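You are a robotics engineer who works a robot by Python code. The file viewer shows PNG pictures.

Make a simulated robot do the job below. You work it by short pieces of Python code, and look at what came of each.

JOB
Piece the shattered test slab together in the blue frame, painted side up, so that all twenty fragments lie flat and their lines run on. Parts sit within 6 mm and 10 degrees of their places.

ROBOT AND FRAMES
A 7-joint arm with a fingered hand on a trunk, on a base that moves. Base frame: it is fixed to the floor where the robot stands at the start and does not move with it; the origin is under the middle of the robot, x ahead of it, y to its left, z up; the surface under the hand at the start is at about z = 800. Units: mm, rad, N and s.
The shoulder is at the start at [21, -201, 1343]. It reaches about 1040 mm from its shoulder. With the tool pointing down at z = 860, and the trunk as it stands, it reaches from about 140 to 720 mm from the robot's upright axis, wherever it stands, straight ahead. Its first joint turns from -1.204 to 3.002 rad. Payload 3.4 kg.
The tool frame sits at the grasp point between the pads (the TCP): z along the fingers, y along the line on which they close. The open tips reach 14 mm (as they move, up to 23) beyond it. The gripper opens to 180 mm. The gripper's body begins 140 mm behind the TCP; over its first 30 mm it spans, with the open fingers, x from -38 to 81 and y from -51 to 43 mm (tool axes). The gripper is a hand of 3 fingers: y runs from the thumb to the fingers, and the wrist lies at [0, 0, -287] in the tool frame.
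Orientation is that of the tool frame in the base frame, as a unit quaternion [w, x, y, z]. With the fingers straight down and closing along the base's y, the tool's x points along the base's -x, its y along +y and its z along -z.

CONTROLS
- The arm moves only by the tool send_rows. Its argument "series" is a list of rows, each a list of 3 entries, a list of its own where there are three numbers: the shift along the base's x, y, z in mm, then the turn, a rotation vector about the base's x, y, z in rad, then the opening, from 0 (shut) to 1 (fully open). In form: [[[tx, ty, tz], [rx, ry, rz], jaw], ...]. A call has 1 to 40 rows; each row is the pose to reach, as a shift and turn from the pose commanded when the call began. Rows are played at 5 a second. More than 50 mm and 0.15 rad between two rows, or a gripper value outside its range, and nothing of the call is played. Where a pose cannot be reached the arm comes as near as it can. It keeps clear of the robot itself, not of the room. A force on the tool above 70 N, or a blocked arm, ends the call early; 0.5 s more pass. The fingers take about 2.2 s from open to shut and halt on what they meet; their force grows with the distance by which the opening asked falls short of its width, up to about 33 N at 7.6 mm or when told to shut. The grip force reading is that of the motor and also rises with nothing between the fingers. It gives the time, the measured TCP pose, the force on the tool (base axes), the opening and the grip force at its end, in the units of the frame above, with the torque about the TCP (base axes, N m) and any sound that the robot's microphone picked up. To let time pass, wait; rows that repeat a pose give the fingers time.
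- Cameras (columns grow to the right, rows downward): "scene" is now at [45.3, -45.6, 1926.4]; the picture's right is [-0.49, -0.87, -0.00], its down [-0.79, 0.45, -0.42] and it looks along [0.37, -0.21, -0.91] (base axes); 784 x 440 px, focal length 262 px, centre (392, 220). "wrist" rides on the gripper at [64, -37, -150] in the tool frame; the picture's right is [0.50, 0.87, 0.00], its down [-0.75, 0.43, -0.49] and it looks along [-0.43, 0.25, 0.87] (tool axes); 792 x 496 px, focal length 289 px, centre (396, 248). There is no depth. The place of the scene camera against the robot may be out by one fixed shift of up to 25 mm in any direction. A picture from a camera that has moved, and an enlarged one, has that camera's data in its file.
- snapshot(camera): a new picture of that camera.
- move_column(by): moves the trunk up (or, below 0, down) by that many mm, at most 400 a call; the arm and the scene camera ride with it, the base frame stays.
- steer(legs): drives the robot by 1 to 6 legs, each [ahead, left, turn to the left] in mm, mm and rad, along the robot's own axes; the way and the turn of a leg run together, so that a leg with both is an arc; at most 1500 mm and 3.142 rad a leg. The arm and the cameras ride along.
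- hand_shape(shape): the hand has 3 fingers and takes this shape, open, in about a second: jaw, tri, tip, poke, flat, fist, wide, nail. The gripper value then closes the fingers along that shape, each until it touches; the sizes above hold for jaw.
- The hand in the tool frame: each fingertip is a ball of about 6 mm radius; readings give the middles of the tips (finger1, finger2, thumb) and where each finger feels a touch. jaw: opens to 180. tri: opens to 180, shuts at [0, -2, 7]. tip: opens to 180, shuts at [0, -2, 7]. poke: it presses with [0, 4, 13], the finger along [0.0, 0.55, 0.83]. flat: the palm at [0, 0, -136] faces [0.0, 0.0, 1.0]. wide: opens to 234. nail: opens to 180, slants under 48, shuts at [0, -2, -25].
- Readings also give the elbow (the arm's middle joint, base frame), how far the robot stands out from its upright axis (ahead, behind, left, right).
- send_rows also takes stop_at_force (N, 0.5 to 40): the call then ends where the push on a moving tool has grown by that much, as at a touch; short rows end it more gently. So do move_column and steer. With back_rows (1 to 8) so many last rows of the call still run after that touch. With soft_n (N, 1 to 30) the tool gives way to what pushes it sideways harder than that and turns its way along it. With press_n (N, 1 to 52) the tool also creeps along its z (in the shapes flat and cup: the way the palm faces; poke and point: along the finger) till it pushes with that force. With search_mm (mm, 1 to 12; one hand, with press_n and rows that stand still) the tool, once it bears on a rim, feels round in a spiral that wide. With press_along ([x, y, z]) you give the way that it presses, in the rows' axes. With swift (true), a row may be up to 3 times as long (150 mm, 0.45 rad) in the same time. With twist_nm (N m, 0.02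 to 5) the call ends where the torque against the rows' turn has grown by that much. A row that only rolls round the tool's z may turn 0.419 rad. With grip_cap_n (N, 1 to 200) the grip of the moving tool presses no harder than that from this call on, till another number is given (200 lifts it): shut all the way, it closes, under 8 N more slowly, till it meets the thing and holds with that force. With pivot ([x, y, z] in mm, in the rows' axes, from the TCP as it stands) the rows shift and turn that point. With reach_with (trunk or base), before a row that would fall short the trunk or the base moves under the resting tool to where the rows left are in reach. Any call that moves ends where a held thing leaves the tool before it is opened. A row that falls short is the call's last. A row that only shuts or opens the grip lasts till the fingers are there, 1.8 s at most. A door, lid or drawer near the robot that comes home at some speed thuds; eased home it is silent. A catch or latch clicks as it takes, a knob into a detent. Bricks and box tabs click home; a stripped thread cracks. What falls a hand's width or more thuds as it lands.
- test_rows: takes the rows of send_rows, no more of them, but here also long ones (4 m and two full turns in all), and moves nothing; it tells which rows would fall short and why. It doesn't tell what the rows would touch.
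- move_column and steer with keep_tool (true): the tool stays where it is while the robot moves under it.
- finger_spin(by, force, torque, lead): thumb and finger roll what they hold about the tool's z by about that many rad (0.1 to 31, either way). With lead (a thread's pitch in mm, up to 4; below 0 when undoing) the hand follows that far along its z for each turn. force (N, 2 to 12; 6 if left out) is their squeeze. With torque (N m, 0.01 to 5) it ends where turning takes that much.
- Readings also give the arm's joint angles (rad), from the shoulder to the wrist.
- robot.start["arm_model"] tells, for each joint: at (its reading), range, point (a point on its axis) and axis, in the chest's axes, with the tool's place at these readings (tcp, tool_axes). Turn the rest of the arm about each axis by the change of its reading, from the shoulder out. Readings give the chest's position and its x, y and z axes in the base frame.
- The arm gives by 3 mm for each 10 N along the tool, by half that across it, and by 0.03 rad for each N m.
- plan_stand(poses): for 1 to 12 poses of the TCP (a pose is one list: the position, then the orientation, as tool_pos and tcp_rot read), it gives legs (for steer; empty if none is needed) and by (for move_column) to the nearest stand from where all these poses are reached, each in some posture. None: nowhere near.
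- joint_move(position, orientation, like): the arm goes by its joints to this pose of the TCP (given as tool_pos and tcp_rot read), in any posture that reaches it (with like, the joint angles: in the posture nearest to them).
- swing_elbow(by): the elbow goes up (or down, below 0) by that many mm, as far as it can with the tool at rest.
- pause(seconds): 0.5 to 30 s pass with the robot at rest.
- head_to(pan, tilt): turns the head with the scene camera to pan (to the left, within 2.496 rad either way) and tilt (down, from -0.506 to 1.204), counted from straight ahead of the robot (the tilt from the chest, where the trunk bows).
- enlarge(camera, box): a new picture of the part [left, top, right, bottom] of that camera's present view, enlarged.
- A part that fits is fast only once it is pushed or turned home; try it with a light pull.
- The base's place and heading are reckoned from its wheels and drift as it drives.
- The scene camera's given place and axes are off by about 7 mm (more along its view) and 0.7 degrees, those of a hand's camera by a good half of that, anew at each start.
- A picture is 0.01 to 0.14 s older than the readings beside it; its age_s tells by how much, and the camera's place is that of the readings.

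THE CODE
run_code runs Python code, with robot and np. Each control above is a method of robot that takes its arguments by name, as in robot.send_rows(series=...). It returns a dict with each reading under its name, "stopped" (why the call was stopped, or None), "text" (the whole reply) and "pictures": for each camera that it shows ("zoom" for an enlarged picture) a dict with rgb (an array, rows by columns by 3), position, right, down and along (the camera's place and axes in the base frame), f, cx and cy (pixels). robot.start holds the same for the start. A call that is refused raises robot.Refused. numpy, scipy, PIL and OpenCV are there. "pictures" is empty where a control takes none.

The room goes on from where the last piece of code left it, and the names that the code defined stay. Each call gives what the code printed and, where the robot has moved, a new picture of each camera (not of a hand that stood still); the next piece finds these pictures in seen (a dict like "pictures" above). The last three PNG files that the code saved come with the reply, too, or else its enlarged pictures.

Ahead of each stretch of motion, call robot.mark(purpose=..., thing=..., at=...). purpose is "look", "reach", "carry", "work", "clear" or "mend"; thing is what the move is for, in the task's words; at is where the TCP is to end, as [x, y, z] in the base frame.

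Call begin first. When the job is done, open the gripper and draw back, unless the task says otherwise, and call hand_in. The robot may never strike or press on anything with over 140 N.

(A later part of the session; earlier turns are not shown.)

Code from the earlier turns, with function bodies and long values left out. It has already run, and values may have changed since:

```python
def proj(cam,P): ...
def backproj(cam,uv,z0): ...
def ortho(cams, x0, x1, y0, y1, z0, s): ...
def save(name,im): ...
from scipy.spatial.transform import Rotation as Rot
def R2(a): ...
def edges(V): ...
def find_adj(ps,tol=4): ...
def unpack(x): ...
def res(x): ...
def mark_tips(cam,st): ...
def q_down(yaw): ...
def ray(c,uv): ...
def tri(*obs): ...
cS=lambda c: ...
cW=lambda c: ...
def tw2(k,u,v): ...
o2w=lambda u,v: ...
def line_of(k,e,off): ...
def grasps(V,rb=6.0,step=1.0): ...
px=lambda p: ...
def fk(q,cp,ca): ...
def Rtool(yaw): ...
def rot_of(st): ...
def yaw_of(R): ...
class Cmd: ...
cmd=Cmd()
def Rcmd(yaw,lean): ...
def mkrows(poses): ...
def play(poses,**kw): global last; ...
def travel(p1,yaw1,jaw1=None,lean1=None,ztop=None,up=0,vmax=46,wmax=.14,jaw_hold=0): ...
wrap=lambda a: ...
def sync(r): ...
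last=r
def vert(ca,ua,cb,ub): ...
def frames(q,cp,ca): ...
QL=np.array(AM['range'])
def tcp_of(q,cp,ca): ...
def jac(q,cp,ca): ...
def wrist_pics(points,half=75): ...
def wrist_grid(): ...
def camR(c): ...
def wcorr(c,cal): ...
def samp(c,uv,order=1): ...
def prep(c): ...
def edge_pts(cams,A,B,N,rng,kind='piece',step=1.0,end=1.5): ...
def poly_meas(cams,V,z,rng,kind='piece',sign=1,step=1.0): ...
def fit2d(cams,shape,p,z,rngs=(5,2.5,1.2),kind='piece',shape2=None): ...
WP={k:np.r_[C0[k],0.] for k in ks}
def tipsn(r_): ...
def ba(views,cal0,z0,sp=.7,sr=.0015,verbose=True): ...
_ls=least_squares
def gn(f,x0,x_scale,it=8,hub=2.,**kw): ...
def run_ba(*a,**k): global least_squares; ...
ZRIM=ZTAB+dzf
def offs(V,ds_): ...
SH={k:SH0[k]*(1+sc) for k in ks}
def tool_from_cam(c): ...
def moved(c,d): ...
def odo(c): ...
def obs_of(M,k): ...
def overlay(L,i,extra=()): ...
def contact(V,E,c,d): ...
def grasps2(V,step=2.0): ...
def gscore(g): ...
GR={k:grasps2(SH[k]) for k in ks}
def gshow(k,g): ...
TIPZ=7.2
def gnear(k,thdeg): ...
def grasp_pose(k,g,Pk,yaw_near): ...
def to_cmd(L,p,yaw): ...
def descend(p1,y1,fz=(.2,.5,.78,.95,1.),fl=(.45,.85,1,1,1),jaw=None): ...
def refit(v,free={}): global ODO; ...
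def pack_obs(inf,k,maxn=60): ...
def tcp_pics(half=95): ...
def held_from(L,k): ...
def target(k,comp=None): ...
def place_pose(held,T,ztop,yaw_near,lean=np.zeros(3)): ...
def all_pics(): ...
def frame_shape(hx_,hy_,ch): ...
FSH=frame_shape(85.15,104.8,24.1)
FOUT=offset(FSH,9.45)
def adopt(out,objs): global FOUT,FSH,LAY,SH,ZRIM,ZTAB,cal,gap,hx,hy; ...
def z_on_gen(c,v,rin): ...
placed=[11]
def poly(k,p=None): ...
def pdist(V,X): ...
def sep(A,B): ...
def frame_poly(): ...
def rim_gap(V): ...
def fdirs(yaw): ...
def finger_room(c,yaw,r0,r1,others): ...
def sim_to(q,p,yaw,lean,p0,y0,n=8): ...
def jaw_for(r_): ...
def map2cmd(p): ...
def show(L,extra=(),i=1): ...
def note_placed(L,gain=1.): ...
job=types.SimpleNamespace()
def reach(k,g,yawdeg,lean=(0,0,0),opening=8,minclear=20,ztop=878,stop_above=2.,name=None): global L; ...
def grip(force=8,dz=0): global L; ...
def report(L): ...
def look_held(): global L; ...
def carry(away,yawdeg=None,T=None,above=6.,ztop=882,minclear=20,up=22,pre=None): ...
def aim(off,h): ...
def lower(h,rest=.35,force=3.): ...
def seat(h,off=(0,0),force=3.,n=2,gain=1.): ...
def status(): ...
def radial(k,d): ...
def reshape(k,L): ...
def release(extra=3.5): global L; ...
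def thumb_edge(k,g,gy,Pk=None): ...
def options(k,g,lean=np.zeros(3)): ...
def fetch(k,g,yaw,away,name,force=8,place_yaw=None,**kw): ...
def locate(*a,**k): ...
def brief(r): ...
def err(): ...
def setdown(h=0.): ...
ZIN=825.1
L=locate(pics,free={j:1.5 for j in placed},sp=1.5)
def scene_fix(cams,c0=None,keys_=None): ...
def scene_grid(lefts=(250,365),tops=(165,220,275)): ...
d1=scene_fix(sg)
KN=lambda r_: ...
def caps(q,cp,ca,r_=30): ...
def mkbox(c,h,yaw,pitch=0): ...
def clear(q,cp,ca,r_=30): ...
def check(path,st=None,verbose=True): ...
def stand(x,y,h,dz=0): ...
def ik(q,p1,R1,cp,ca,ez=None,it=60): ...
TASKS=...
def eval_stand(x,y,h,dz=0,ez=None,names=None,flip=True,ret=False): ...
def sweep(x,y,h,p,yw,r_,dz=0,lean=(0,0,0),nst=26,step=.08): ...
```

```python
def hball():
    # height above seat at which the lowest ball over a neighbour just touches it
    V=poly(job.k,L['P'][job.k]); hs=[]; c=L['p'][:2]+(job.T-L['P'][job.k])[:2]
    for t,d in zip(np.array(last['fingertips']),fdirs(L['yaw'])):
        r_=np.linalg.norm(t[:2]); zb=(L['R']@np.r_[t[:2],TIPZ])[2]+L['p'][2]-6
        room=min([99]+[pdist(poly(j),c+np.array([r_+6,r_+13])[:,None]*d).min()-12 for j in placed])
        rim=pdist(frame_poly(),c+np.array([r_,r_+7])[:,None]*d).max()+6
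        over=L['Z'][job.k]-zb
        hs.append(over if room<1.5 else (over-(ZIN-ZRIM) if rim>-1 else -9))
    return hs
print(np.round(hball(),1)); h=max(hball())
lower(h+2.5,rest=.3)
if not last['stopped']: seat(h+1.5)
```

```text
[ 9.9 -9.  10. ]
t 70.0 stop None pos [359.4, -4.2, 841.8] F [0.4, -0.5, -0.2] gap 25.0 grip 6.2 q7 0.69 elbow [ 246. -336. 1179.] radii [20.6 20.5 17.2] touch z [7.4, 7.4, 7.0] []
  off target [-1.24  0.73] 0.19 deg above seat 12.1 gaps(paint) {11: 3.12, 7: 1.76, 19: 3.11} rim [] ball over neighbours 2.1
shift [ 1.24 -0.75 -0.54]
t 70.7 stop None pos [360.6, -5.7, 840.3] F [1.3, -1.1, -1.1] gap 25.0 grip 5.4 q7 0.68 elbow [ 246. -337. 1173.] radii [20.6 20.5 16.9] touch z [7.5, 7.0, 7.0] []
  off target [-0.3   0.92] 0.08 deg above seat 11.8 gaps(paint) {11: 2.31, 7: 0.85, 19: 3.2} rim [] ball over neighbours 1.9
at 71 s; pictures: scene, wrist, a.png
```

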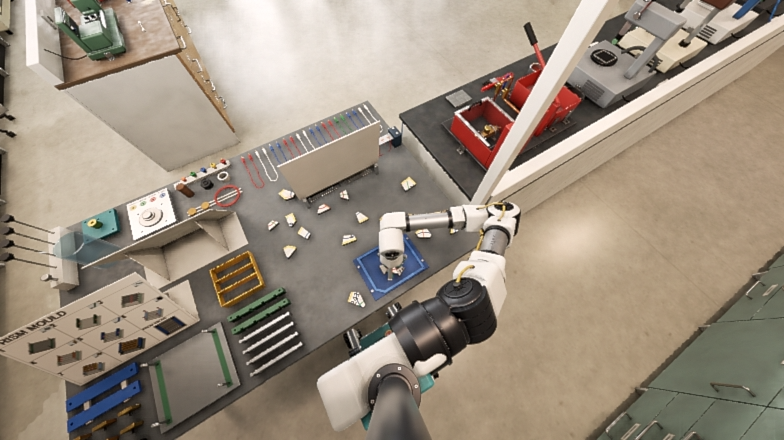

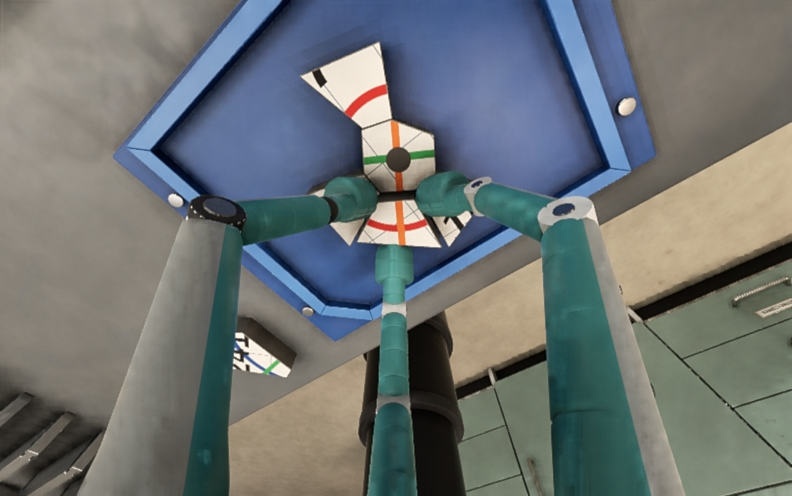

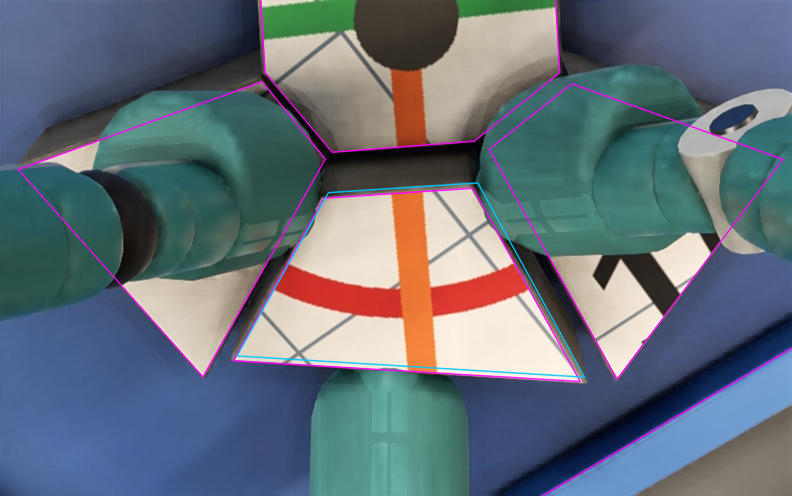

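```python
release(); status()
options(6,GR[6][0]); options(14,GR[14][0])
```

```text
t 71.9 stop None pos [360.9, -5.8, 840.5] F [0.2, 0.1, 0.5] gap 38.0 grip 0.0 q7 0.68 elbow [ 245. -336. 1175.] radii [26.3 26.5 26.7] touch z [] []
  on release moved [ 0.22 -1.01  0.44] tilt [ 0.2 -0.2]
  off target [-0.08 -0.1 ] 0.52 deg above seat -0.9 gaps(paint) {11: 1.64, 7: 1.73, 19: 2.28} rim [] ball over neighbours 2.1
{11: ([0.4, 0.1], 0.1), 13: ([-0.5, -0.4], 0.0), 7: ([0.2, -0.5], 0.2), 19: ([0.1, -1.0], 0.6), 17: ([0.2, -0.3], 0.5)}
6 (4, 3, 1) th 86 r 24.8 mg [17.4 25.   9. ] dev [-4. -4.  5.] c [ 1.9 -0.5] score 6
  pick yaw 56 (turn -60) f1,f2,thumb on [3, 4, 1] q7 1.28 ik 0 (64, 'crate', 'f150') | place yaw 232 q7 -1.04 (89, 'post', 'upper')
  pick yaw 176 (turn 60) f1,f2,thumb on [1, 3, 4] q7 -0.77 ik 0 (64, 'crate', 'f270') | place yaw -8 q7 2.78 (102, 'panel', 'cross')
  pick yaw 296 (turn 180) f1,f2,thumb on [4, 1, 3] q7 -2.85 ik 0 (64, 'crate', 'f30') | place yaw 112 q7 0.90 (101, 'panel', 'cross')
  room at pick [94.3 34.  72.5] at place [21.9 60.2 23.5]
14 (0, 3, 1) th 22 r 28.6 mg [21.7 18.7 21.3] dev [ 12.  -7. -12.] c [ 1.5 -1.1] score 13
  pick yaw -8 (turn -123) f1,f2,thumb on [3, 0, 1] q7 2.16 ik 0 (86, 'post', 'fore2') | place yaw 164 q7 -0.06 (100, 'post', 'fore1')
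  pick yaw 112 (turn -3) f1,f2,thumb on [1, 3, 0] q7 0.09 ik 0 (84, 'post', 'fore2') | place yaw 284 q7 -2.10 (94, 'post', 'fore1')
  pick yaw 232 (turn 117) f1,f2,thumb on [0, 1, 3] q7 -1.99 ik 0 (81, 'post', 'fore2') | place yaw 44 q7 1.97 (90, 'post', 'fore1')
  room at pick [90.  74.3 23.2] at place [-21.1  26.3  14.9]
at 72 s; pictures: scene, wrist, a.png
```

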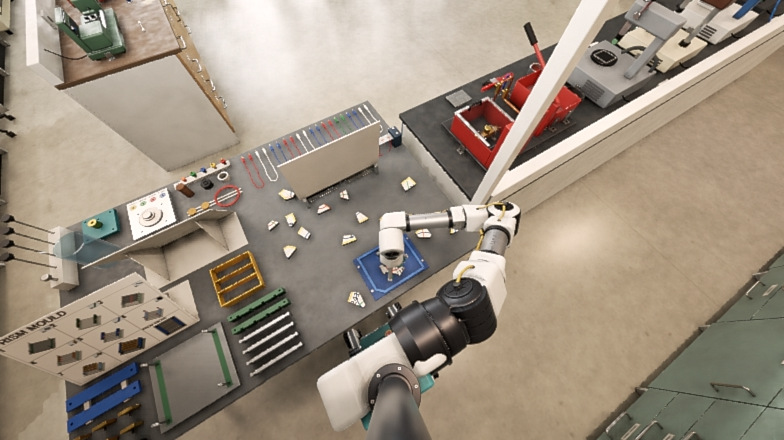

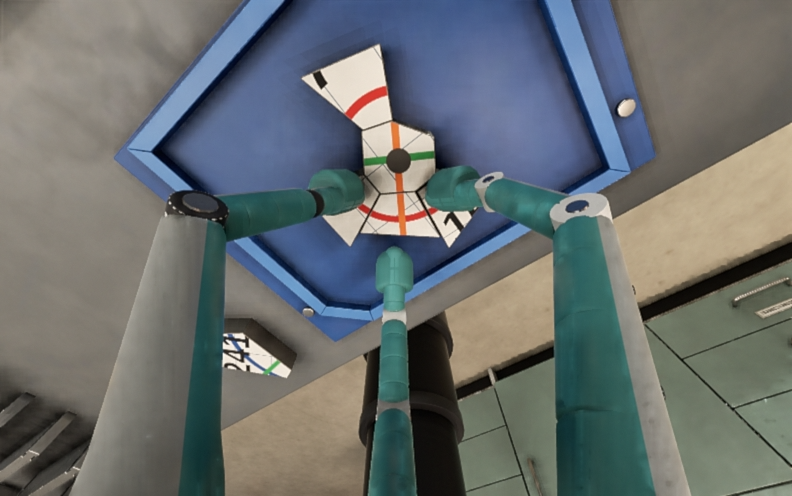

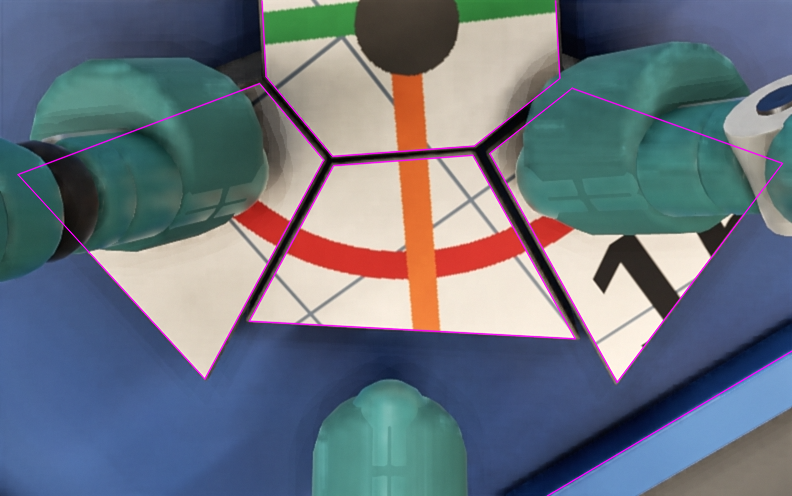

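```python
print(np.round(rim_gap(poly(6,target(6,1.))),2))
reach(6,GR[6][0],56,name='corner fragment with the cut-off corner')
assert not last['stopped']
reshape(6,L); grip()
assert len(last.get('touch',[]))==3 and 2.3<TIPZ-job.held[1][2]<6
carry(-radial(6,5),232,T=target(6,.998))
```

```text
[117.27 158.29   1.48   1.18   1.21]
check 17 rows {'crate': (63, 'f150')} q7 0.68..1.33 ikerr 0.2 | every row is in reach
t 76.6 stop None pos [656.6, 342.7, 824.1] F [0.1, -0.6, -0.5] gap 55.2 grip 0.0 q7 1.32 elbow [ 418.   78. 1174.] radii [32.7 33.  32.9] touch z [] []
  tool-cmd [ 1.  -4.5  2.3] {6: ([-0.7, 0.9, 0.2], 154, 0.07)}
to grip [-0.61  5.92 -2.53] 0.4 deg
reshape 6 [[-0.07, -0.1], [0.0, 0.03], [0.06, 0.06], [0.04, -0.08], [0.01, 0.01]]
t 78.2 stop None pos [653.5, 347.4, 823.3] F [1.0, -0.2, 0.9] gap 35.8 grip 7.9 q7 1.31 elbow [ 416.   82. 1174.] radii [22.2 24.5 23.5] touch z [6.8, 7.5, 7.3] []
  tool-cmd [-1.9 -2.2  2.2] {6: ([-2.4, 2.8, -0.2], 127, 0.08)}
held [-0.05  1.74  3.08] depth 4.1
check 28 rows {'crate': (73, 'f150')} q7 -1.05..1.32 ikerr 0.2 | every row is in reach
t 84.2 stop None pos [326.6, 50.9, 851.3] F [-0.2, -0.3, -0.8] gap 35.8 grip 8.4 q7 -1.03 elbow [ 321. -298. 1200.] radii [22.2 24.5 23.5] touch z [7.0, 7.3, 7.3] []
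  off target [ 4.6 -6.5] -0.59 deg above seat 22.8 gaps(paint) {7: 0.96, 17: 8.54} rim [5.82 9.04 8.08] ball over neighbours 12.6
at 84 s; pictures: scene, wrist, a.png
```

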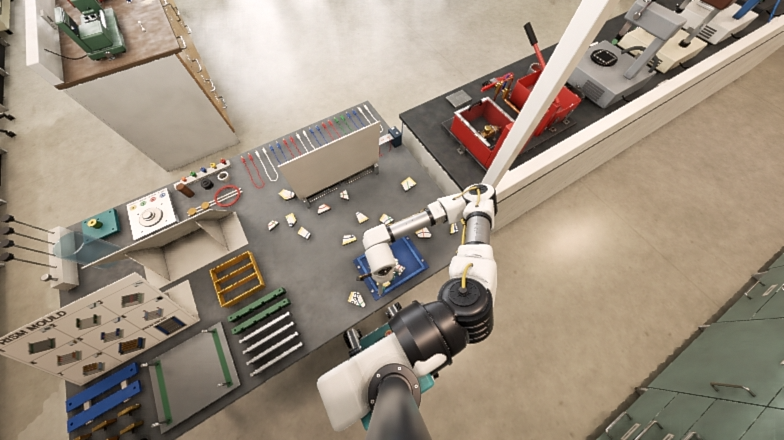

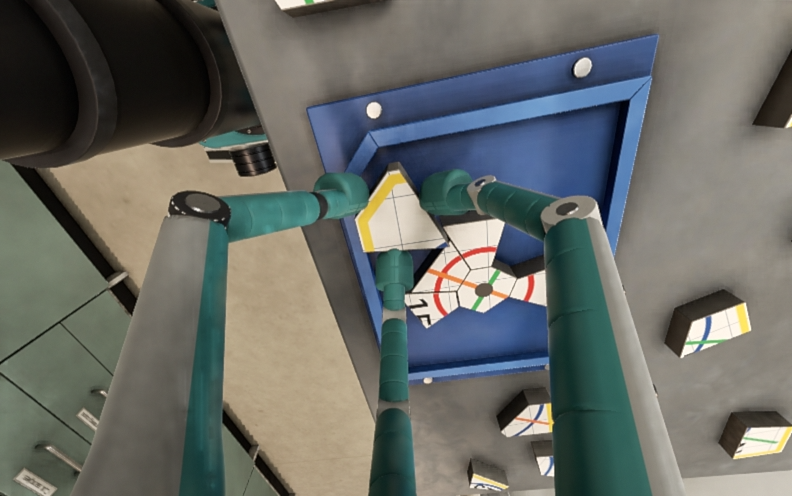

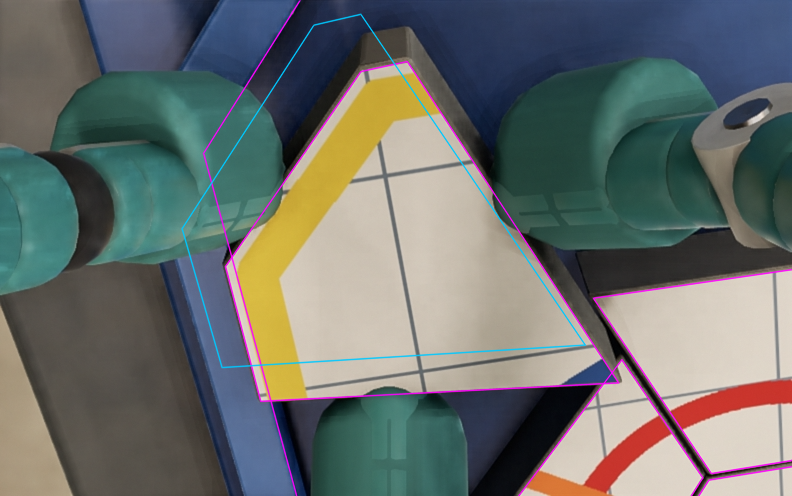

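```python
def best_away(k,T,maxlen=6,rim=False):
    best=(-9,None); near=[j for j in placed if sep(poly(k,T),poly(j))<maxlen+6]
    for l in np.arange(1,maxlen+.1,1.):
        for a in np.radians(np.arange(0,360,6)):
            o=l*np.array([np.cos(a),np.sin(a)]); m=[]
            for f in (1,.5,.25):
                V=poly(k,T+np.r_[o*f,0]); m.append(min([9]+[sep(V,poly(j)) for j in near]+([rim_gap(V).min()+.2] if rim else [])))
            sc_=min(m[0],4.5)+.3*min(m[1],3)-2*max(0,1.2-min(m))-.05*l
            if sc_>best[0]: best=(sc_,o,m)
    print('away',np.round(best[1],1),np.round(best[2],1)); return best[1]
job.away=best_away(6,job.T,5,True); print(np.round(hball(),1)); h=max(0,max(hball()))
lower(h+3,rest=.3)
if not last['stopped']: seat(h+1.2)
```

```text
away [ 1.6 -1.2] [2.8 2.1 1.8]
[-9.  -9.   0.5]
t 85.9 stop None pos [323.0, 56.8, 834.2] F [-0.3, 0.1, -0.4] gap 35.8 grip 8.0 q7 -1.03 elbow [ 325. -288. 1194.] radii [22.2 24.5 23.5] touch z [7.0, 6.9, 6.9] []
  off target [ 0.14 -0.86] 0.07 deg above seat 5.2 gaps(paint) {7: 3.2} rim [1.79 2.08 2.18] ball over neighbours -4.9
shift [-0.14  0.86 -3.47]
t 86.8 stop None pos [323.1, 58.1, 829.1] F [0.3, 0.1, -0.3] gap 35.8 grip 7.7 q7 -1.03 elbow [ 324. -285. 1186.] radii [22.2 24.5 23.5] touch z [6.9, 7.3, 7.1] []
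  off target [-0.55 -0.09] 0.24 deg above seat 0.7 gaps(paint) {7: 4.36} rim [1.13 1.05 1.35] ball over neighbours -9.3
at 87 s; pictures: scene, wrist, a.png
```

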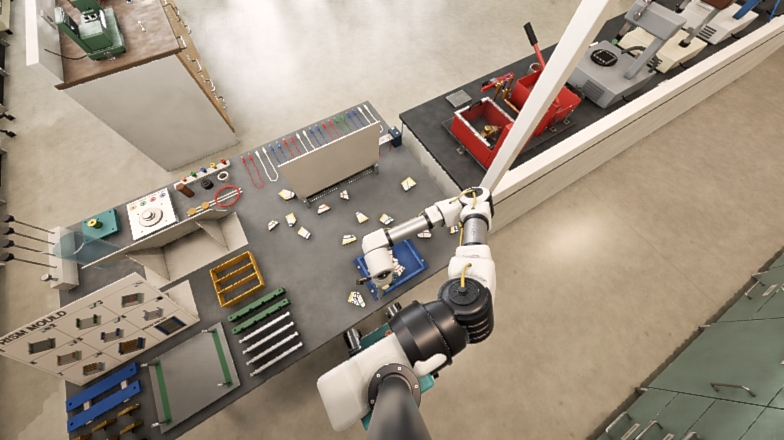

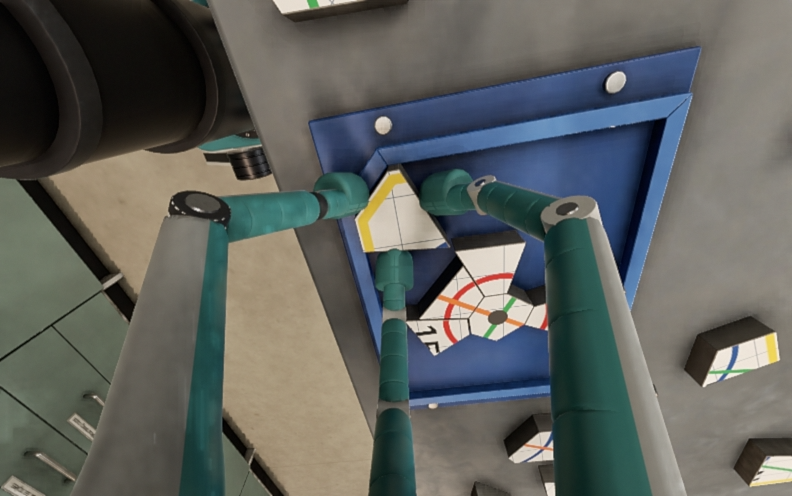

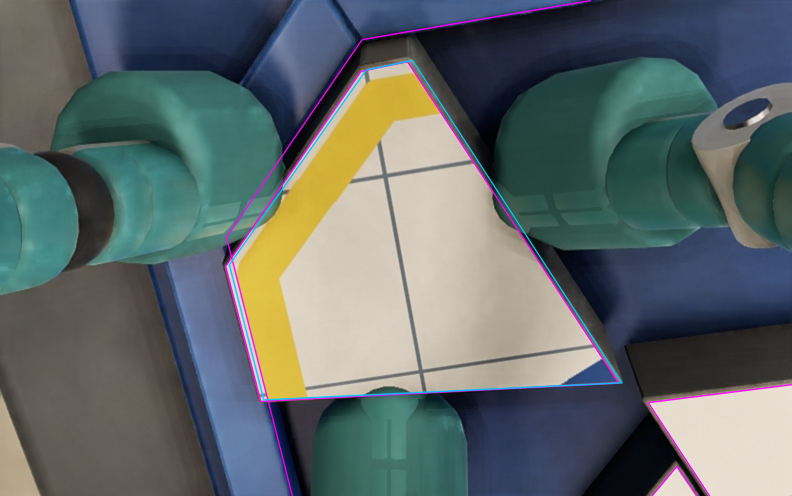

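```python
release(); status()
def balanced(k,rim_want=2.3,nb_min=1.3,T0=None):
    """pose near the nominal place with room to the rim and even gaps"""
    T0=target(k,1.) if T0 is None else T0; near=[j for j in placed if sep(poly(k,T0),poly(j))<6]
    def f(x):
        V=poly(k,T0+x*[1,1,.02]); g_=np.array([sep(V,poly(j)) for j in near]); rg=rim_gap(V)
        return np.r_[.25*x*[1,1,3],2*np.minimum(0,g_-nb_min),.3*np.minimum(0,g_-2.),1.5*np.minimum(0,rg-rim_want)]
    x=_ls(f,np.array([.01,.01,.01]),diff_step=None,x_scale=1.).x; T=T0+x*[1,1,.02]; V=poly(k,T)
    print('balanced',np.round(x*[1,1,1.15],2),{j:round(float(sep(V,poly(j))),2) for j in near},'rim',np.round(rim_gap(V)[rim_gap(V)<9],2)); return T
T=balanced(14); aw=best_away(14,T,6)
reach(14,GR[14][0],232,name='border fragment with the orange line')
assert not last['stopped']
reshape(14,L); grip()
assert len(last.get('touch',[]))==3 and 2.3<TIPZ-job.held[1][2]<6
carry(aw,44,T=T)
```

```text
t 87.9 stop None pos [323.3, 58.1, 829.4] F [0.1, -0.1, -0.2] gap 46.7 grip 0.0 q7 -1.03 elbow [ 324. -285. 1186.] radii [29.3 30.2 28.9] touch z [] []
  on release moved [0.31 0.29 0.25] tilt [0.1 0.2]
  off target [-0.25  0.21] 0.50 deg above seat 0.0 gaps(paint) {7: 4.63} rim [1.42 0.98 1.05] ball over neighbours -9.1
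{11: ([0.8, -0.9], 0.1), 13: ([-0.2, -1.3], 0.1), 7: ([0.7, -1.5], 0.2), 19: ([0.6, -1.9], 0.8), 17: ([0.9, -1.5], 0.6), 6: ([-0.1, 0.0], 0.5)}
balanced [ 0.71 -0.64  0.07] {7: 1.23, 19: 3.29, 17: 2.03, 6: 2.18} rim [2.11]
away [-2.  -0.4] [2.7 2.2 1.7]
check 13 rows {'post': (77, 'fore1')} q7 -1.98..-1.03 ikerr 0.2 | every row is in reach
t 90.9 stop None pos [442.0, -217.9, 826.5] F [0.0, -0.2, 0.4] gap 61.2 grip 0.0 q7 -1.95 elbow [ 191. -393. 1286.] radii [36.6 37.5 37. ] touch z [] []
  tool-cmd [ 2.  -2.4  3.9] {14: ([1.0, -0.9, -0.1], 179, 0.1)}
to grip [ 0.06  2.   -4.11] 0.2 deg
reshape 14 [[-0.03, -0.12], [-0.08, -0.05], [0.12, -0.08], [-0.06, -0.11], [0.02, -0.05]]
t 93.0 stop None pos [441.7, -215.9, 821.7] F [-0.4, 0.0, 0.0] gap 43.1 grip 7.7 q7 -1.95 elbow [ 189. -394. 1282.] radii [26.9 26.6 27.1] touch z [6.7, 6.8, 7.1] []
  tool-cmd [ 1.3 -2.4  2.6] {14: ([-0.9, 0.3, -0.3], 145, 0.08)}
held [ 0.02 -2.16  1.86] depth 5.3
check 30 rows {'post': (77, 'fore1')} q7 -1.97..2.08 ikerr 0.2 | would fall short: row 28, 29, 30 (row 28: joint 3, 7 at its end (1 is at the shoulder); short by 1.0 mm and 0.75 rad; another posture of the arm reaches the last pose; with reach_with the robot looks for a place from which the rows are in reach)
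Traceback (most recent call last):
  File "code62", line 15, in <module>
    carry(aw,44,T=T)
    ~~~~~^^^^^^^^^^^
  File "code42", line 72, in carry
    path=travel(pc,py-ODO[2],ztop=ztop,up=up) if pre is None else pre(pc,py-ODO[2]); m,ok=check(path); assert m>=minclear and ok
                                                                                                              ^^^^^^^^^^^^^^^^^^
AssertionError
at 93 s; pictures: scene, wrist, a.png
```

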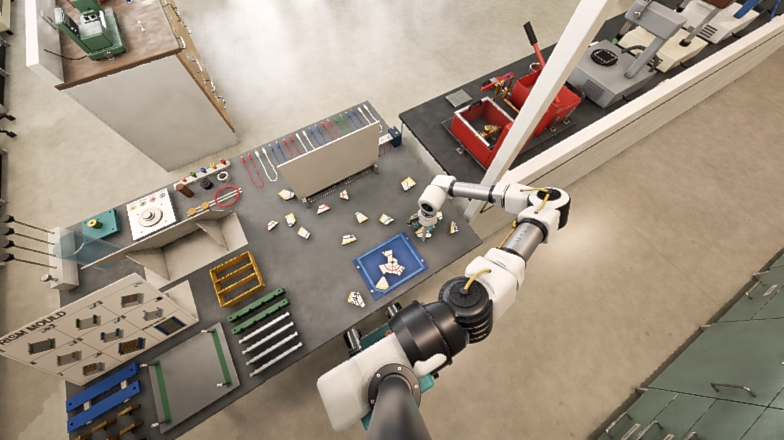

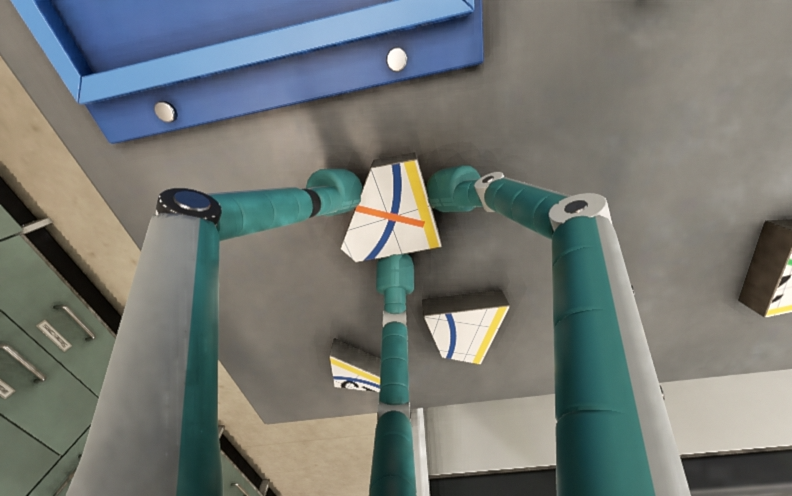

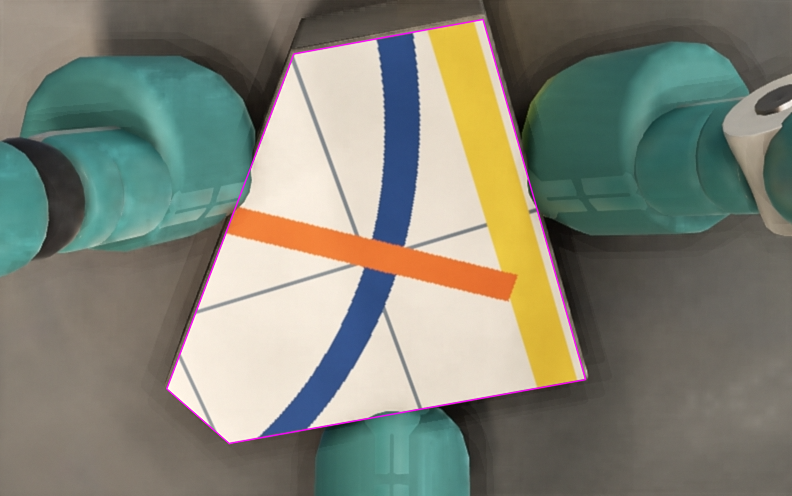

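```python
def mkrows(poses):
    R0=Rcmd(cmd.yaw,cmd.lean); rows=[]; prev=np.zeros(3)
    for p,yaw,lean,j in poses:
        rv=(Rcmd(yaw,lean)*R0.inv()).as_rotvec(); a=np.linalg.norm(rv)
        if a>1e-6: rv=min([rv*(1+2*np.pi*n/a) for n in (-1,0,1)],key=lambda v:np.linalg.norm(v-prev))
        prev=rv; rows.append([(np.array(p)-cmd.p).tolist(),rv.tolist(),float(j)])
    return rows
dS=d1.copy()
def scene_check(update=False,pic=True,skip=()):
    full=robot.snapshot(camera='scene')['pictures']['scene']; fix=lambda c:odo(moved(prep(c),dS))
    u,v=proj(fix(full),np.r_[WP['F'][:2],ZRIM])[0]
    zz=[fix(robot.enlarge(camera='scene',box=[int(u)-65,int(v)+o-36,int(u)+65,int(v)+o+37])['pictures']['zoom']) for o in (-14,14)]
    pf,inf=fit2d(zz,FSH,WP['F'],ZRIM,(7,4,2,1.5),'frame',FOUT); a=WP['F'][2]-pf[2]; res={}
    for j in placed:
        p0=np.r_[pf[:2]+R2(-a)@(WP[j][:2]-WP['F'][:2]),WP[j][2]-a]
        p,i2=fit2d(zz,SH[j],p0,ZIN,(1.5,1.2,1.))
        if i2['n']>30 and i2['cond']>1.5: res[j]=np.r_[WP['F'][:2]+R2(a)@(p[:2]-pf[:2]),p[2]+a]
    print('scene: frame',np.round(pf-WP['F'],3),inf['n'],inf['rms'],{j:(np.round((p-target(j,1.))[:2],1).tolist(),round(float(np.degrees(wrap(p[2]-target(j)[2]))),1)) for j,p in res.items()})
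    if update:
        for j,p in res.items(): WP[j]=p
    if pic: save('s.png',ortho(zz,pf[0]-105,pf[0]+105,pf[1]-125,pf[1]+125,ZIN,3.6))
    return res
res=scene_check(); status()
```

```text
scene: frame [ 0.21   0.143 -0.001] 601 0.18 {11: ([1.0, -0.3], 0.3), 13: ([0.1, -0.1], 0.2), 7: ([1.0, -0.6], 0.2), 19: ([0.8, -0.9], 0.3), 17: ([0.9, -0.6], 0.7), 6: ([0.1, 0.6], 1.3)}
{11: ([0.8, -0.9], 0.1), 13: ([-0.2, -1.3], 0.1), 7: ([0.7, -1.5], 0.2), 19: ([0.6, -1.9], 0.8), 17: ([0.9, -1.5], 0.6), 6: ([-0.1, 0.0], 0.5)}
at 93 s; pictures: s.png
```

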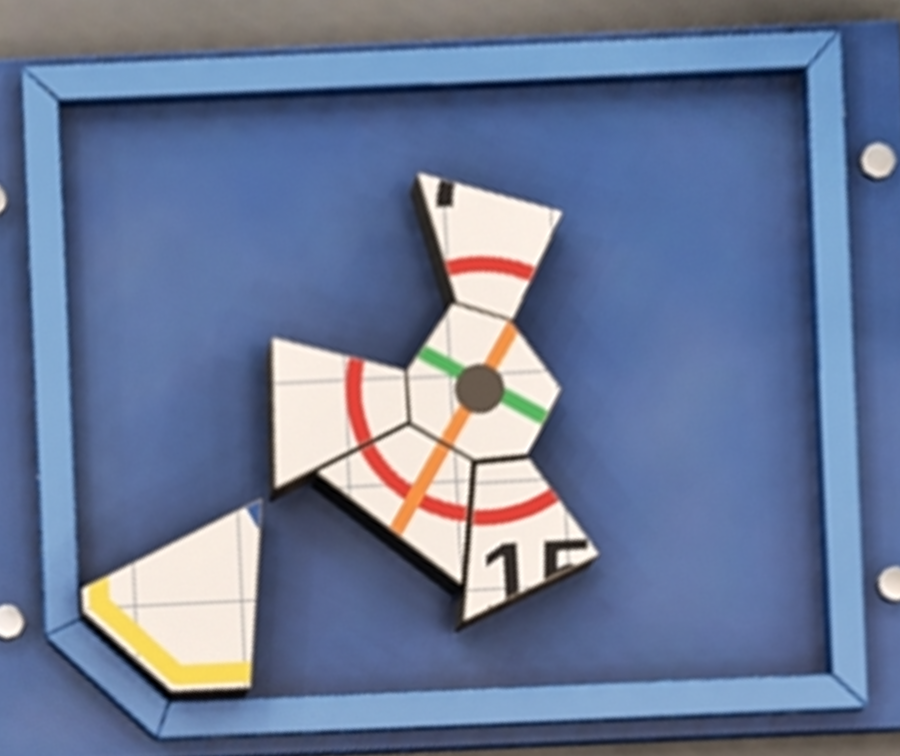

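```python
for j,p in res.items(): WP[j]=(WP[j]+p)/2
T=balanced(14,2.6); carry(aw,44,T=T)
job.T=balanced(14,2.6); job.away=best_away(14,job.T,6); print(np.round(hball(),1))
```

```text
balanced [ 1.01 -0.46  0.16] {7: 1.28, 19: 2.89, 17: 1.71, 6: 2.24} rim [2.49]
check 30 rows {'post': (77, 'fore1')} q7 -1.97..2.08 ikerr 0.2 | every row is in reach
t 99.4 stop None pos [324.1, 12.2, 851.9] F [1.1, -0.3, -1.1] gap 42.9 grip 8.4 q7 2.10 elbow [ 268. -336. 1196.] radii [26.3 25.9 28.2] touch z [6.6, 6.9, 6.7] []
  off target [ 0.18 -0.72] 0.41 deg above seat 24.1 gaps(paint) {7: 1.39, 19: 1.85, 17: 0.87, 6: 3.54} rim [2.46] ball over neighbours 12.9
balanced [ 0.97 -0.46  0.16] {7: 1.26, 19: 2.52, 17: 1.45, 6: 2.87} rim [2.46]
away [-3.   0.3] [2.6 2.5 1.9]
[ 1.8 10.9 11.1]
at 99 s; pictures: scene, wrist, a.png
```

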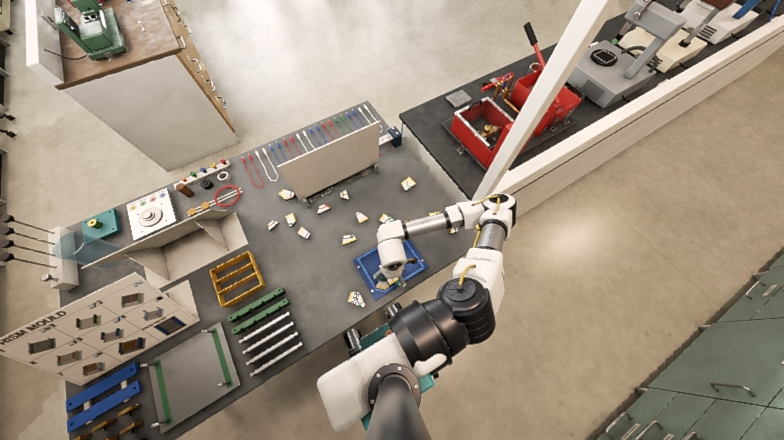

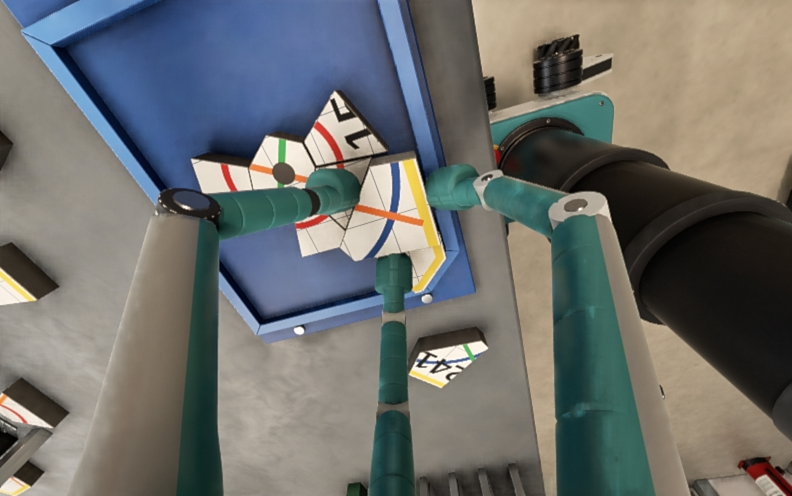

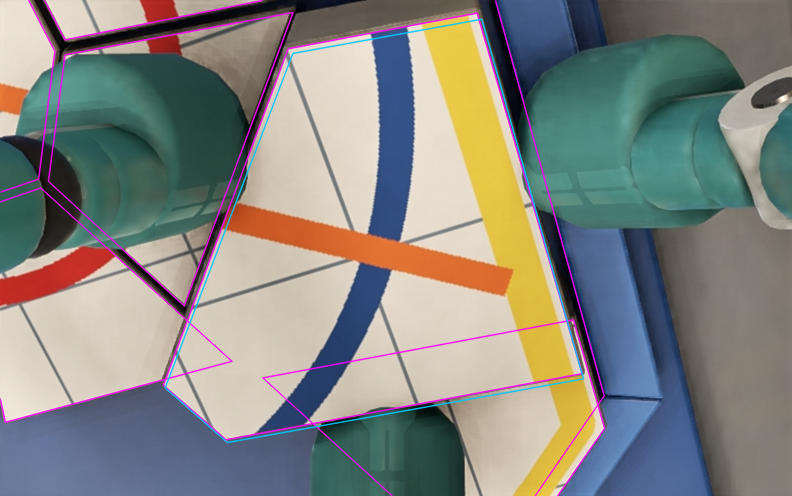

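```python
h=max(hball()); lower(h+2.2,rest=.3)
if not last['stopped']: seat(h+1.4)
```

```text
t 100.8 stop None pos [322.8, 13.9, 841.5] F [-1.0, 0.0, -1.0] gap 42.9 grip 8.0 q7 2.10 elbow [ 266. -331. 1188.] radii [26.3 25.9 28.2] touch z [6.9, 7.1, 6.7] []
  off target [-1.43 -0.1 ] -0.22 deg above seat 13.1 gaps(paint) {7: 2.59, 19: 2.27, 17: 2.45, 6: 3.06} rim [0.92] ball over neighbours 2.0
shift [ 1.42  0.09 -0.6 ]
t 101.4 stop None pos [323.2, 13.6, 840.2] F [-0.1, 0.8, 0.1] gap 42.9 grip 8.5 q7 2.10 elbow [ 266. -331. 1188.] radii [26.3 25.9 28.2] touch z [7.1, 7.6, 6.8] []
  off target [ 0.03 -0.6 ] -0.22 deg above seat 12.8 gaps(paint) {7: 1.56, 19: 1.93, 17: 0.99, 6: 3.48} rim [2.35] ball over neighbours 1.8
at 101 s; pictures: scene, wrist, a.png
```

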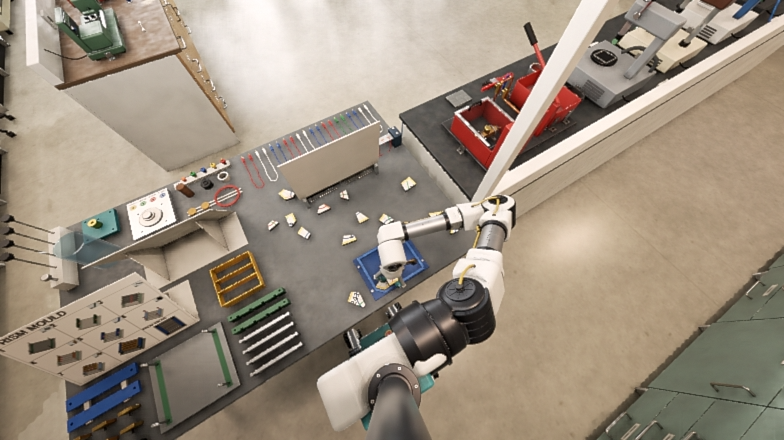

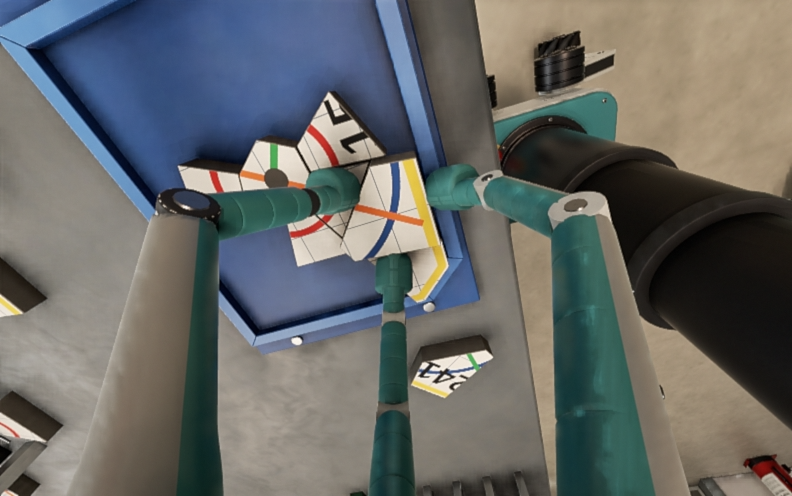

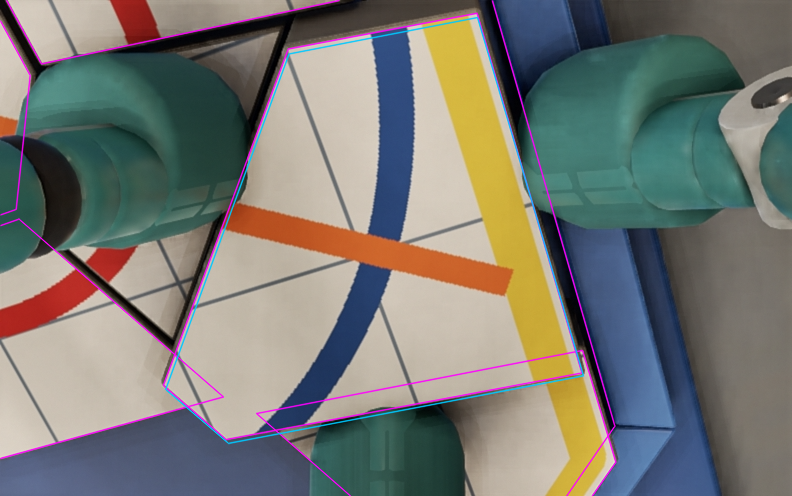

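```python
release(); status()
s2=robot.enlarge(camera='scene',box=[150,290,400,440])['pictures']['zoom']; save('b.png',s2['rgb'])
for st_ in [(100,330,30),(110,370,30),(110,400,30),(110,360,35),(110,400,35),(110,330,25),(110,360,25)]:
    print(st_,{n:sweep(*st_,*t,nst=0)[0] for n,t in {'16':([389,-348,823],242,30),'15':([480,-312,823],176,37),'12':([702,-290,823],168,42),'1':([814,368,823],168,30),'2':([728,335,823],0,96),'3':([716,132,823],330,96),'4':([722,12,823],330,96),'F':([387,-25,836],150,30),'F8':([360,65,836],150,30),'18':([332,177,823],150,37)}.items()})
```

```text
t 103.3 stop None pos [324.3, 12.5, 839.6] F [0.5, -0.6, 0.1] gap 56.1 grip 0.1 q7 2.10 elbow [ 269. -331. 1190.] radii [33.8 33.5 34.5] touch z [] []
  on release moved [-0.69 -0.51  0.81] tilt [ 0.  -0.1]
  off target [-0.66 -1.12] 0.59 deg above seat -0.3 gaps(paint) {7: 2.35, 19: 1.91, 17: 1.63, 6: 3.96} rim [1.49] ball over neighbours 1.4
{11: ([0.9, -0.3], -0.1), 13: ([-0.0, -0.4], 0.2), 7: ([0.6, -0.6], 0.2), 19: ([0.4, -1.2], 1.5), 17: ([1.2, -0.6], -0.2), 6: ([-0.1, 0.8], 0.4), 14: ([0.3, -1.6], 0.7)}
(100, 330, 30) {'16': (1390, 29, 'f150'), '15': (1402, 44, 'cross'), '12': (1301, 55, 'cam'), '1': (1192, 7, 'fore2'), '2': (1150, 33, 'fore2'), '3': (1266, 6, 'cross'), '4': (1296, 18, 'm150'), 'F': (1444, 205, 'elbow'), 'F8': (1385, 202, 'upper'), '18': 'X'}
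(110, 370, 30) {'16': (1373, 29, 'f150'), '15': (1390, 52, 'cross'), '12': (1282, 55, 'cam'), '1': (1194, 6, 'fore2'), '2': (1162, 32, 'fore2'), '3': (1281, 9, 'cross'), '4': (1310, 18, 'm150'), 'F': (1461, 245, 'fore1'), 'F8': (1416, 242, 'elbow'), '18': 'X'}
(110, 400, 30) {'16': (1356, 29, 'f150'), '15': (1378, 58, 'cross'), '12': (1222, 55, 'cam'), '1': (1197, 8, 'fore2'), '2': (1174, 33, 'fore2'), '3': (1290, 13, 'cross'), '4': (1316, 18, 'm150'), 'F': (1470, 273, 'fore1'), 'F8': (1435, 272, 'elbow'), '18': 'X'}
(110, 360, 35) {'16': (1369, 29, 'f150'), '15': (1389, 51, 'cross'), '12': (1315, 55, 'cam'), '1': (1200, 1, 'fore2'), '2': (1179, 30, 'fore2'), '3': (1302, 8, 'cross'), '4': (1336, 18, 'm150'), 'F': (1466, 254, 'elbow'), 'F8': (1420, 254, 'elbow'), '18': 'X'}
(110, 400, 35) {'16': (1343, 29, 'f150'), '15': (1360, 54, 'cross'), '12': (1263, 55, 'cam'), '1': (1207, 4, 'fore2'), '2': (1198, 31, 'fore2'), '3': (1316, 13, 'cross'), '4': (1344, 18, 'm150'), 'F': (1475, 292, 'fore1'), 'F8': (1444, 291, 'elbow'), '18': 'X'}
(110, 330, 25) {'16': (1397, 29, 'f150'), '15': (1402, 42, 'cross'), '12': (1283, 55, 'cam'), '1': (1189, 9, 'fore2'), '2': (1137, 34, 'fore2'), '3': (1252, 6, 'cross'), '4': (1276, 18, 'm150'), 'F': (1429, 190, 'fore1'), 'F8': (1366, 180, 'upper'), '18': 'X'}
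(110, 360, 25) {'16': (1386, 29, 'f150'), '15': (1393, 48, 'cross'), '12': (1263, 55, 'cam'), '1': (1190, 10, 'fore2'), '2': (1144, 35, 'fore2'), '3': (1258, 9, 'cross'), '4': (1282, 18, 'm150'), 'F': (1444, 218, 'fore1'), 'F8': (1392, 212, 'upper'), '18': 'X'}
at 103 s; pictures: scene, wrist, a.png, b.png
```

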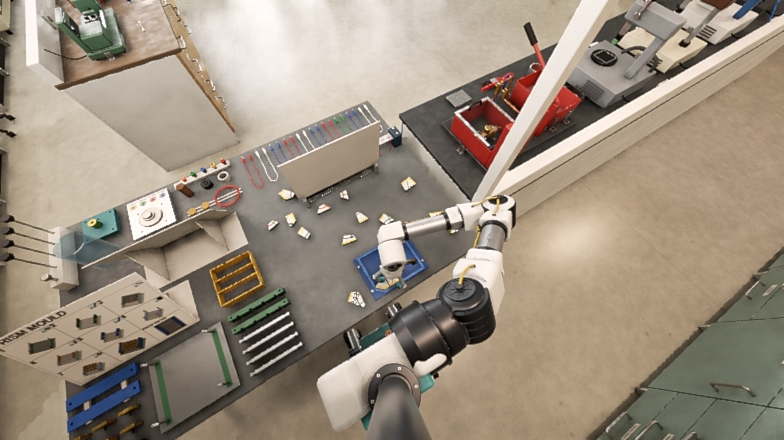

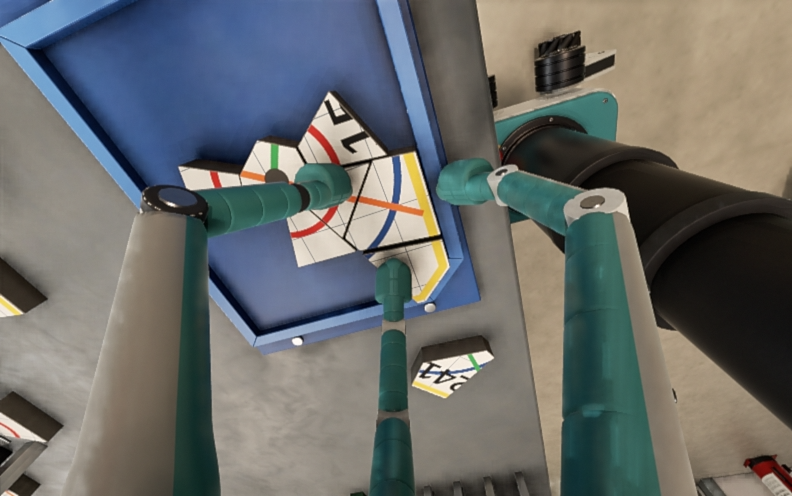

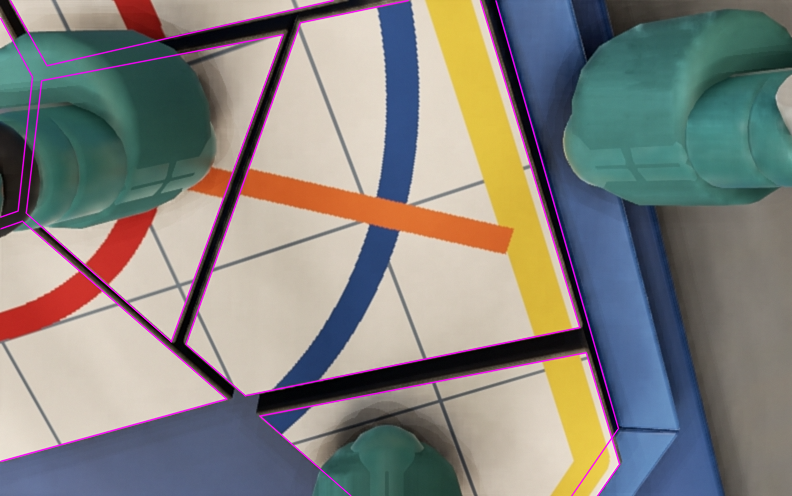

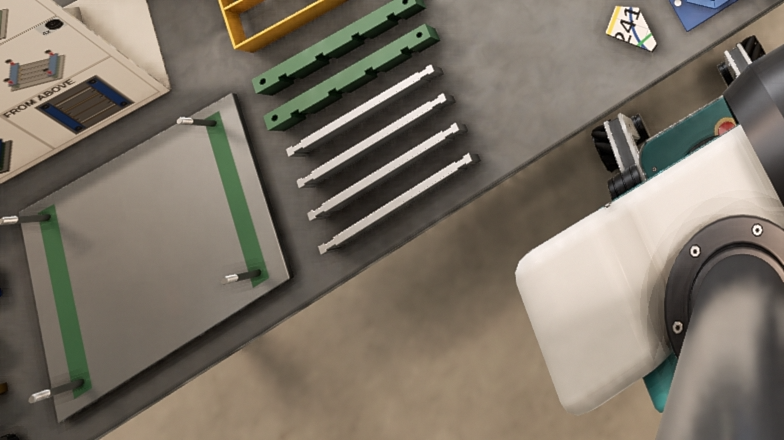

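```python
T2={'1':([814,368,823],168,30),'2':([735,335,823],0,96),'2d':([800,284,823],298,35),'3':([716,132,823],330,96),'3d':([762,132,823],26,42),'4':([722,12,823],330,96),'20':([915,325,823],0,96),'F':([387,-25,836],150,30),'F20':([455,-95,836],150,30),'F2':([330,-100,836],150,30),'18':([332,177,823],150,37),'9':([578,97,823],150,33)}
for st_ in [(110,620,35),(110,660,35),(110,700,35),(110,660,45),(110,700,45),(110,740,45),(110,740,55)]:
    o={}
    for n,t in T2.items():
        s_=sweep(*st_,*t,nst=0); o[n]=s_ if isinstance(s_,str) else s_[0][1:]
    print(st_,o)
# table edge
fullS=moved(robot.snapshot(camera='scene')['pictures']['scene'],dS); s2c=moved(s2,dS)
print([np.round(backproj(s2c,p,802)).tolist() for p in [(100,440),(400,257),(700,72)]])
s3=robot.enlarge(camera='scene',box=[0,150,280,330])['pictures']['zoom']; save('b.png',s3['rgb'])
```

```text
(110, 620, 35) {'1': (35, 'fore2'), '2': (28, 'cross'), '2d': (-41, 'cross'), '3': (20, 'm150'), '3d': (1, 'cross'), '4': (18, 'm150'), '20': (14, 'fore2'), 'F': (332, 'cam'), 'F20': (267, 'cam'), 'F2': (287, 'f30'), '18': (302, 'f270'), '9': (140, 'cam')}
(110, 660, 35) {'1': (40, 'fore2'), '2': (29, 'cross'), '2d': (-42, 'cross'), '3': (20, 'm150'), '3d': (1, 'cross'), '4': (18, 'm150'), '20': (24, 'fore2'), 'F': (332, 'cam'), 'F20': (267, 'cam'), 'F2': (287, 'f30'), '18': (302, 'f270'), '9': (140, 'cam')}
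(110, 700, 35) {'1': (43, 'cross'), '2': (33, 'cross'), '2d': (-37, 'cross'), '3': (20, 'm150'), '3d': (1, 'cross'), '4': 'X7', '20': (37, 'fore2'), 'F': (332, 'cam'), 'F20': (267, 'cam'), 'F2': (287, 'f30'), '18': (302, 'f270'), '9': (140, 'cam')}
(110, 660, 45) {'1': (42, 'fore2'), '2': (32, 'cross'), '2d': (-37, 'cross'), '3': (20, 'm150'), '3d': (1, 'cross'), '4': (18, 'm150'), '20': (21, 'fore2'), 'F': 'X6', 'F20': (267, 'cam'), 'F2': 'X29', '18': (302, 'f270'), '9': (140, 'cam')}
(110, 700, 45) {'1': (42, 'cross'), '2': (38, 'cross'), '2d': (-27, 'cross'), '3': (20, 'm150'), '3d': (1, 'cross'), '4': 'X4', '20': (31, 'fore2'), 'F': 'X3', 'F20': (267, 'cam'), 'F2': 'X9', '18': (302, 'f270'), '9': (140, 'cam')}
(110, 740, 45) {'1': (41, 'cross'), '2': (46, 'cross'), '2d': (-17, 'cross'), '3': (20, 'm150'), '3d': (1, 'cross'), '4': 'X51', '20': (40, 'cross'), 'F': (332, 'cam'), 'F20': 'X14', 'F2': 'X2', '18': 'X32', '9': (140, 'cam')}
(110, 740, 55) {'1': (45, 'cross'), '2': (52, 'cross'), '2d': (-6, 'cross'), '3': (20, 'm150'), '3d': (1, 'cross'), '4': 'X44', '20': (39, 'cross'), 'F': 'X41', 'F20': 'X30', 'F2': 'X52', '18': 'X97', '9': (140, 'cam')}
[[213.0, 899.0, 802.0], [220.0, 547.0, 802.0], [230.0, 121.0, 802.0]]
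at 103 s; pictures: b.png
```

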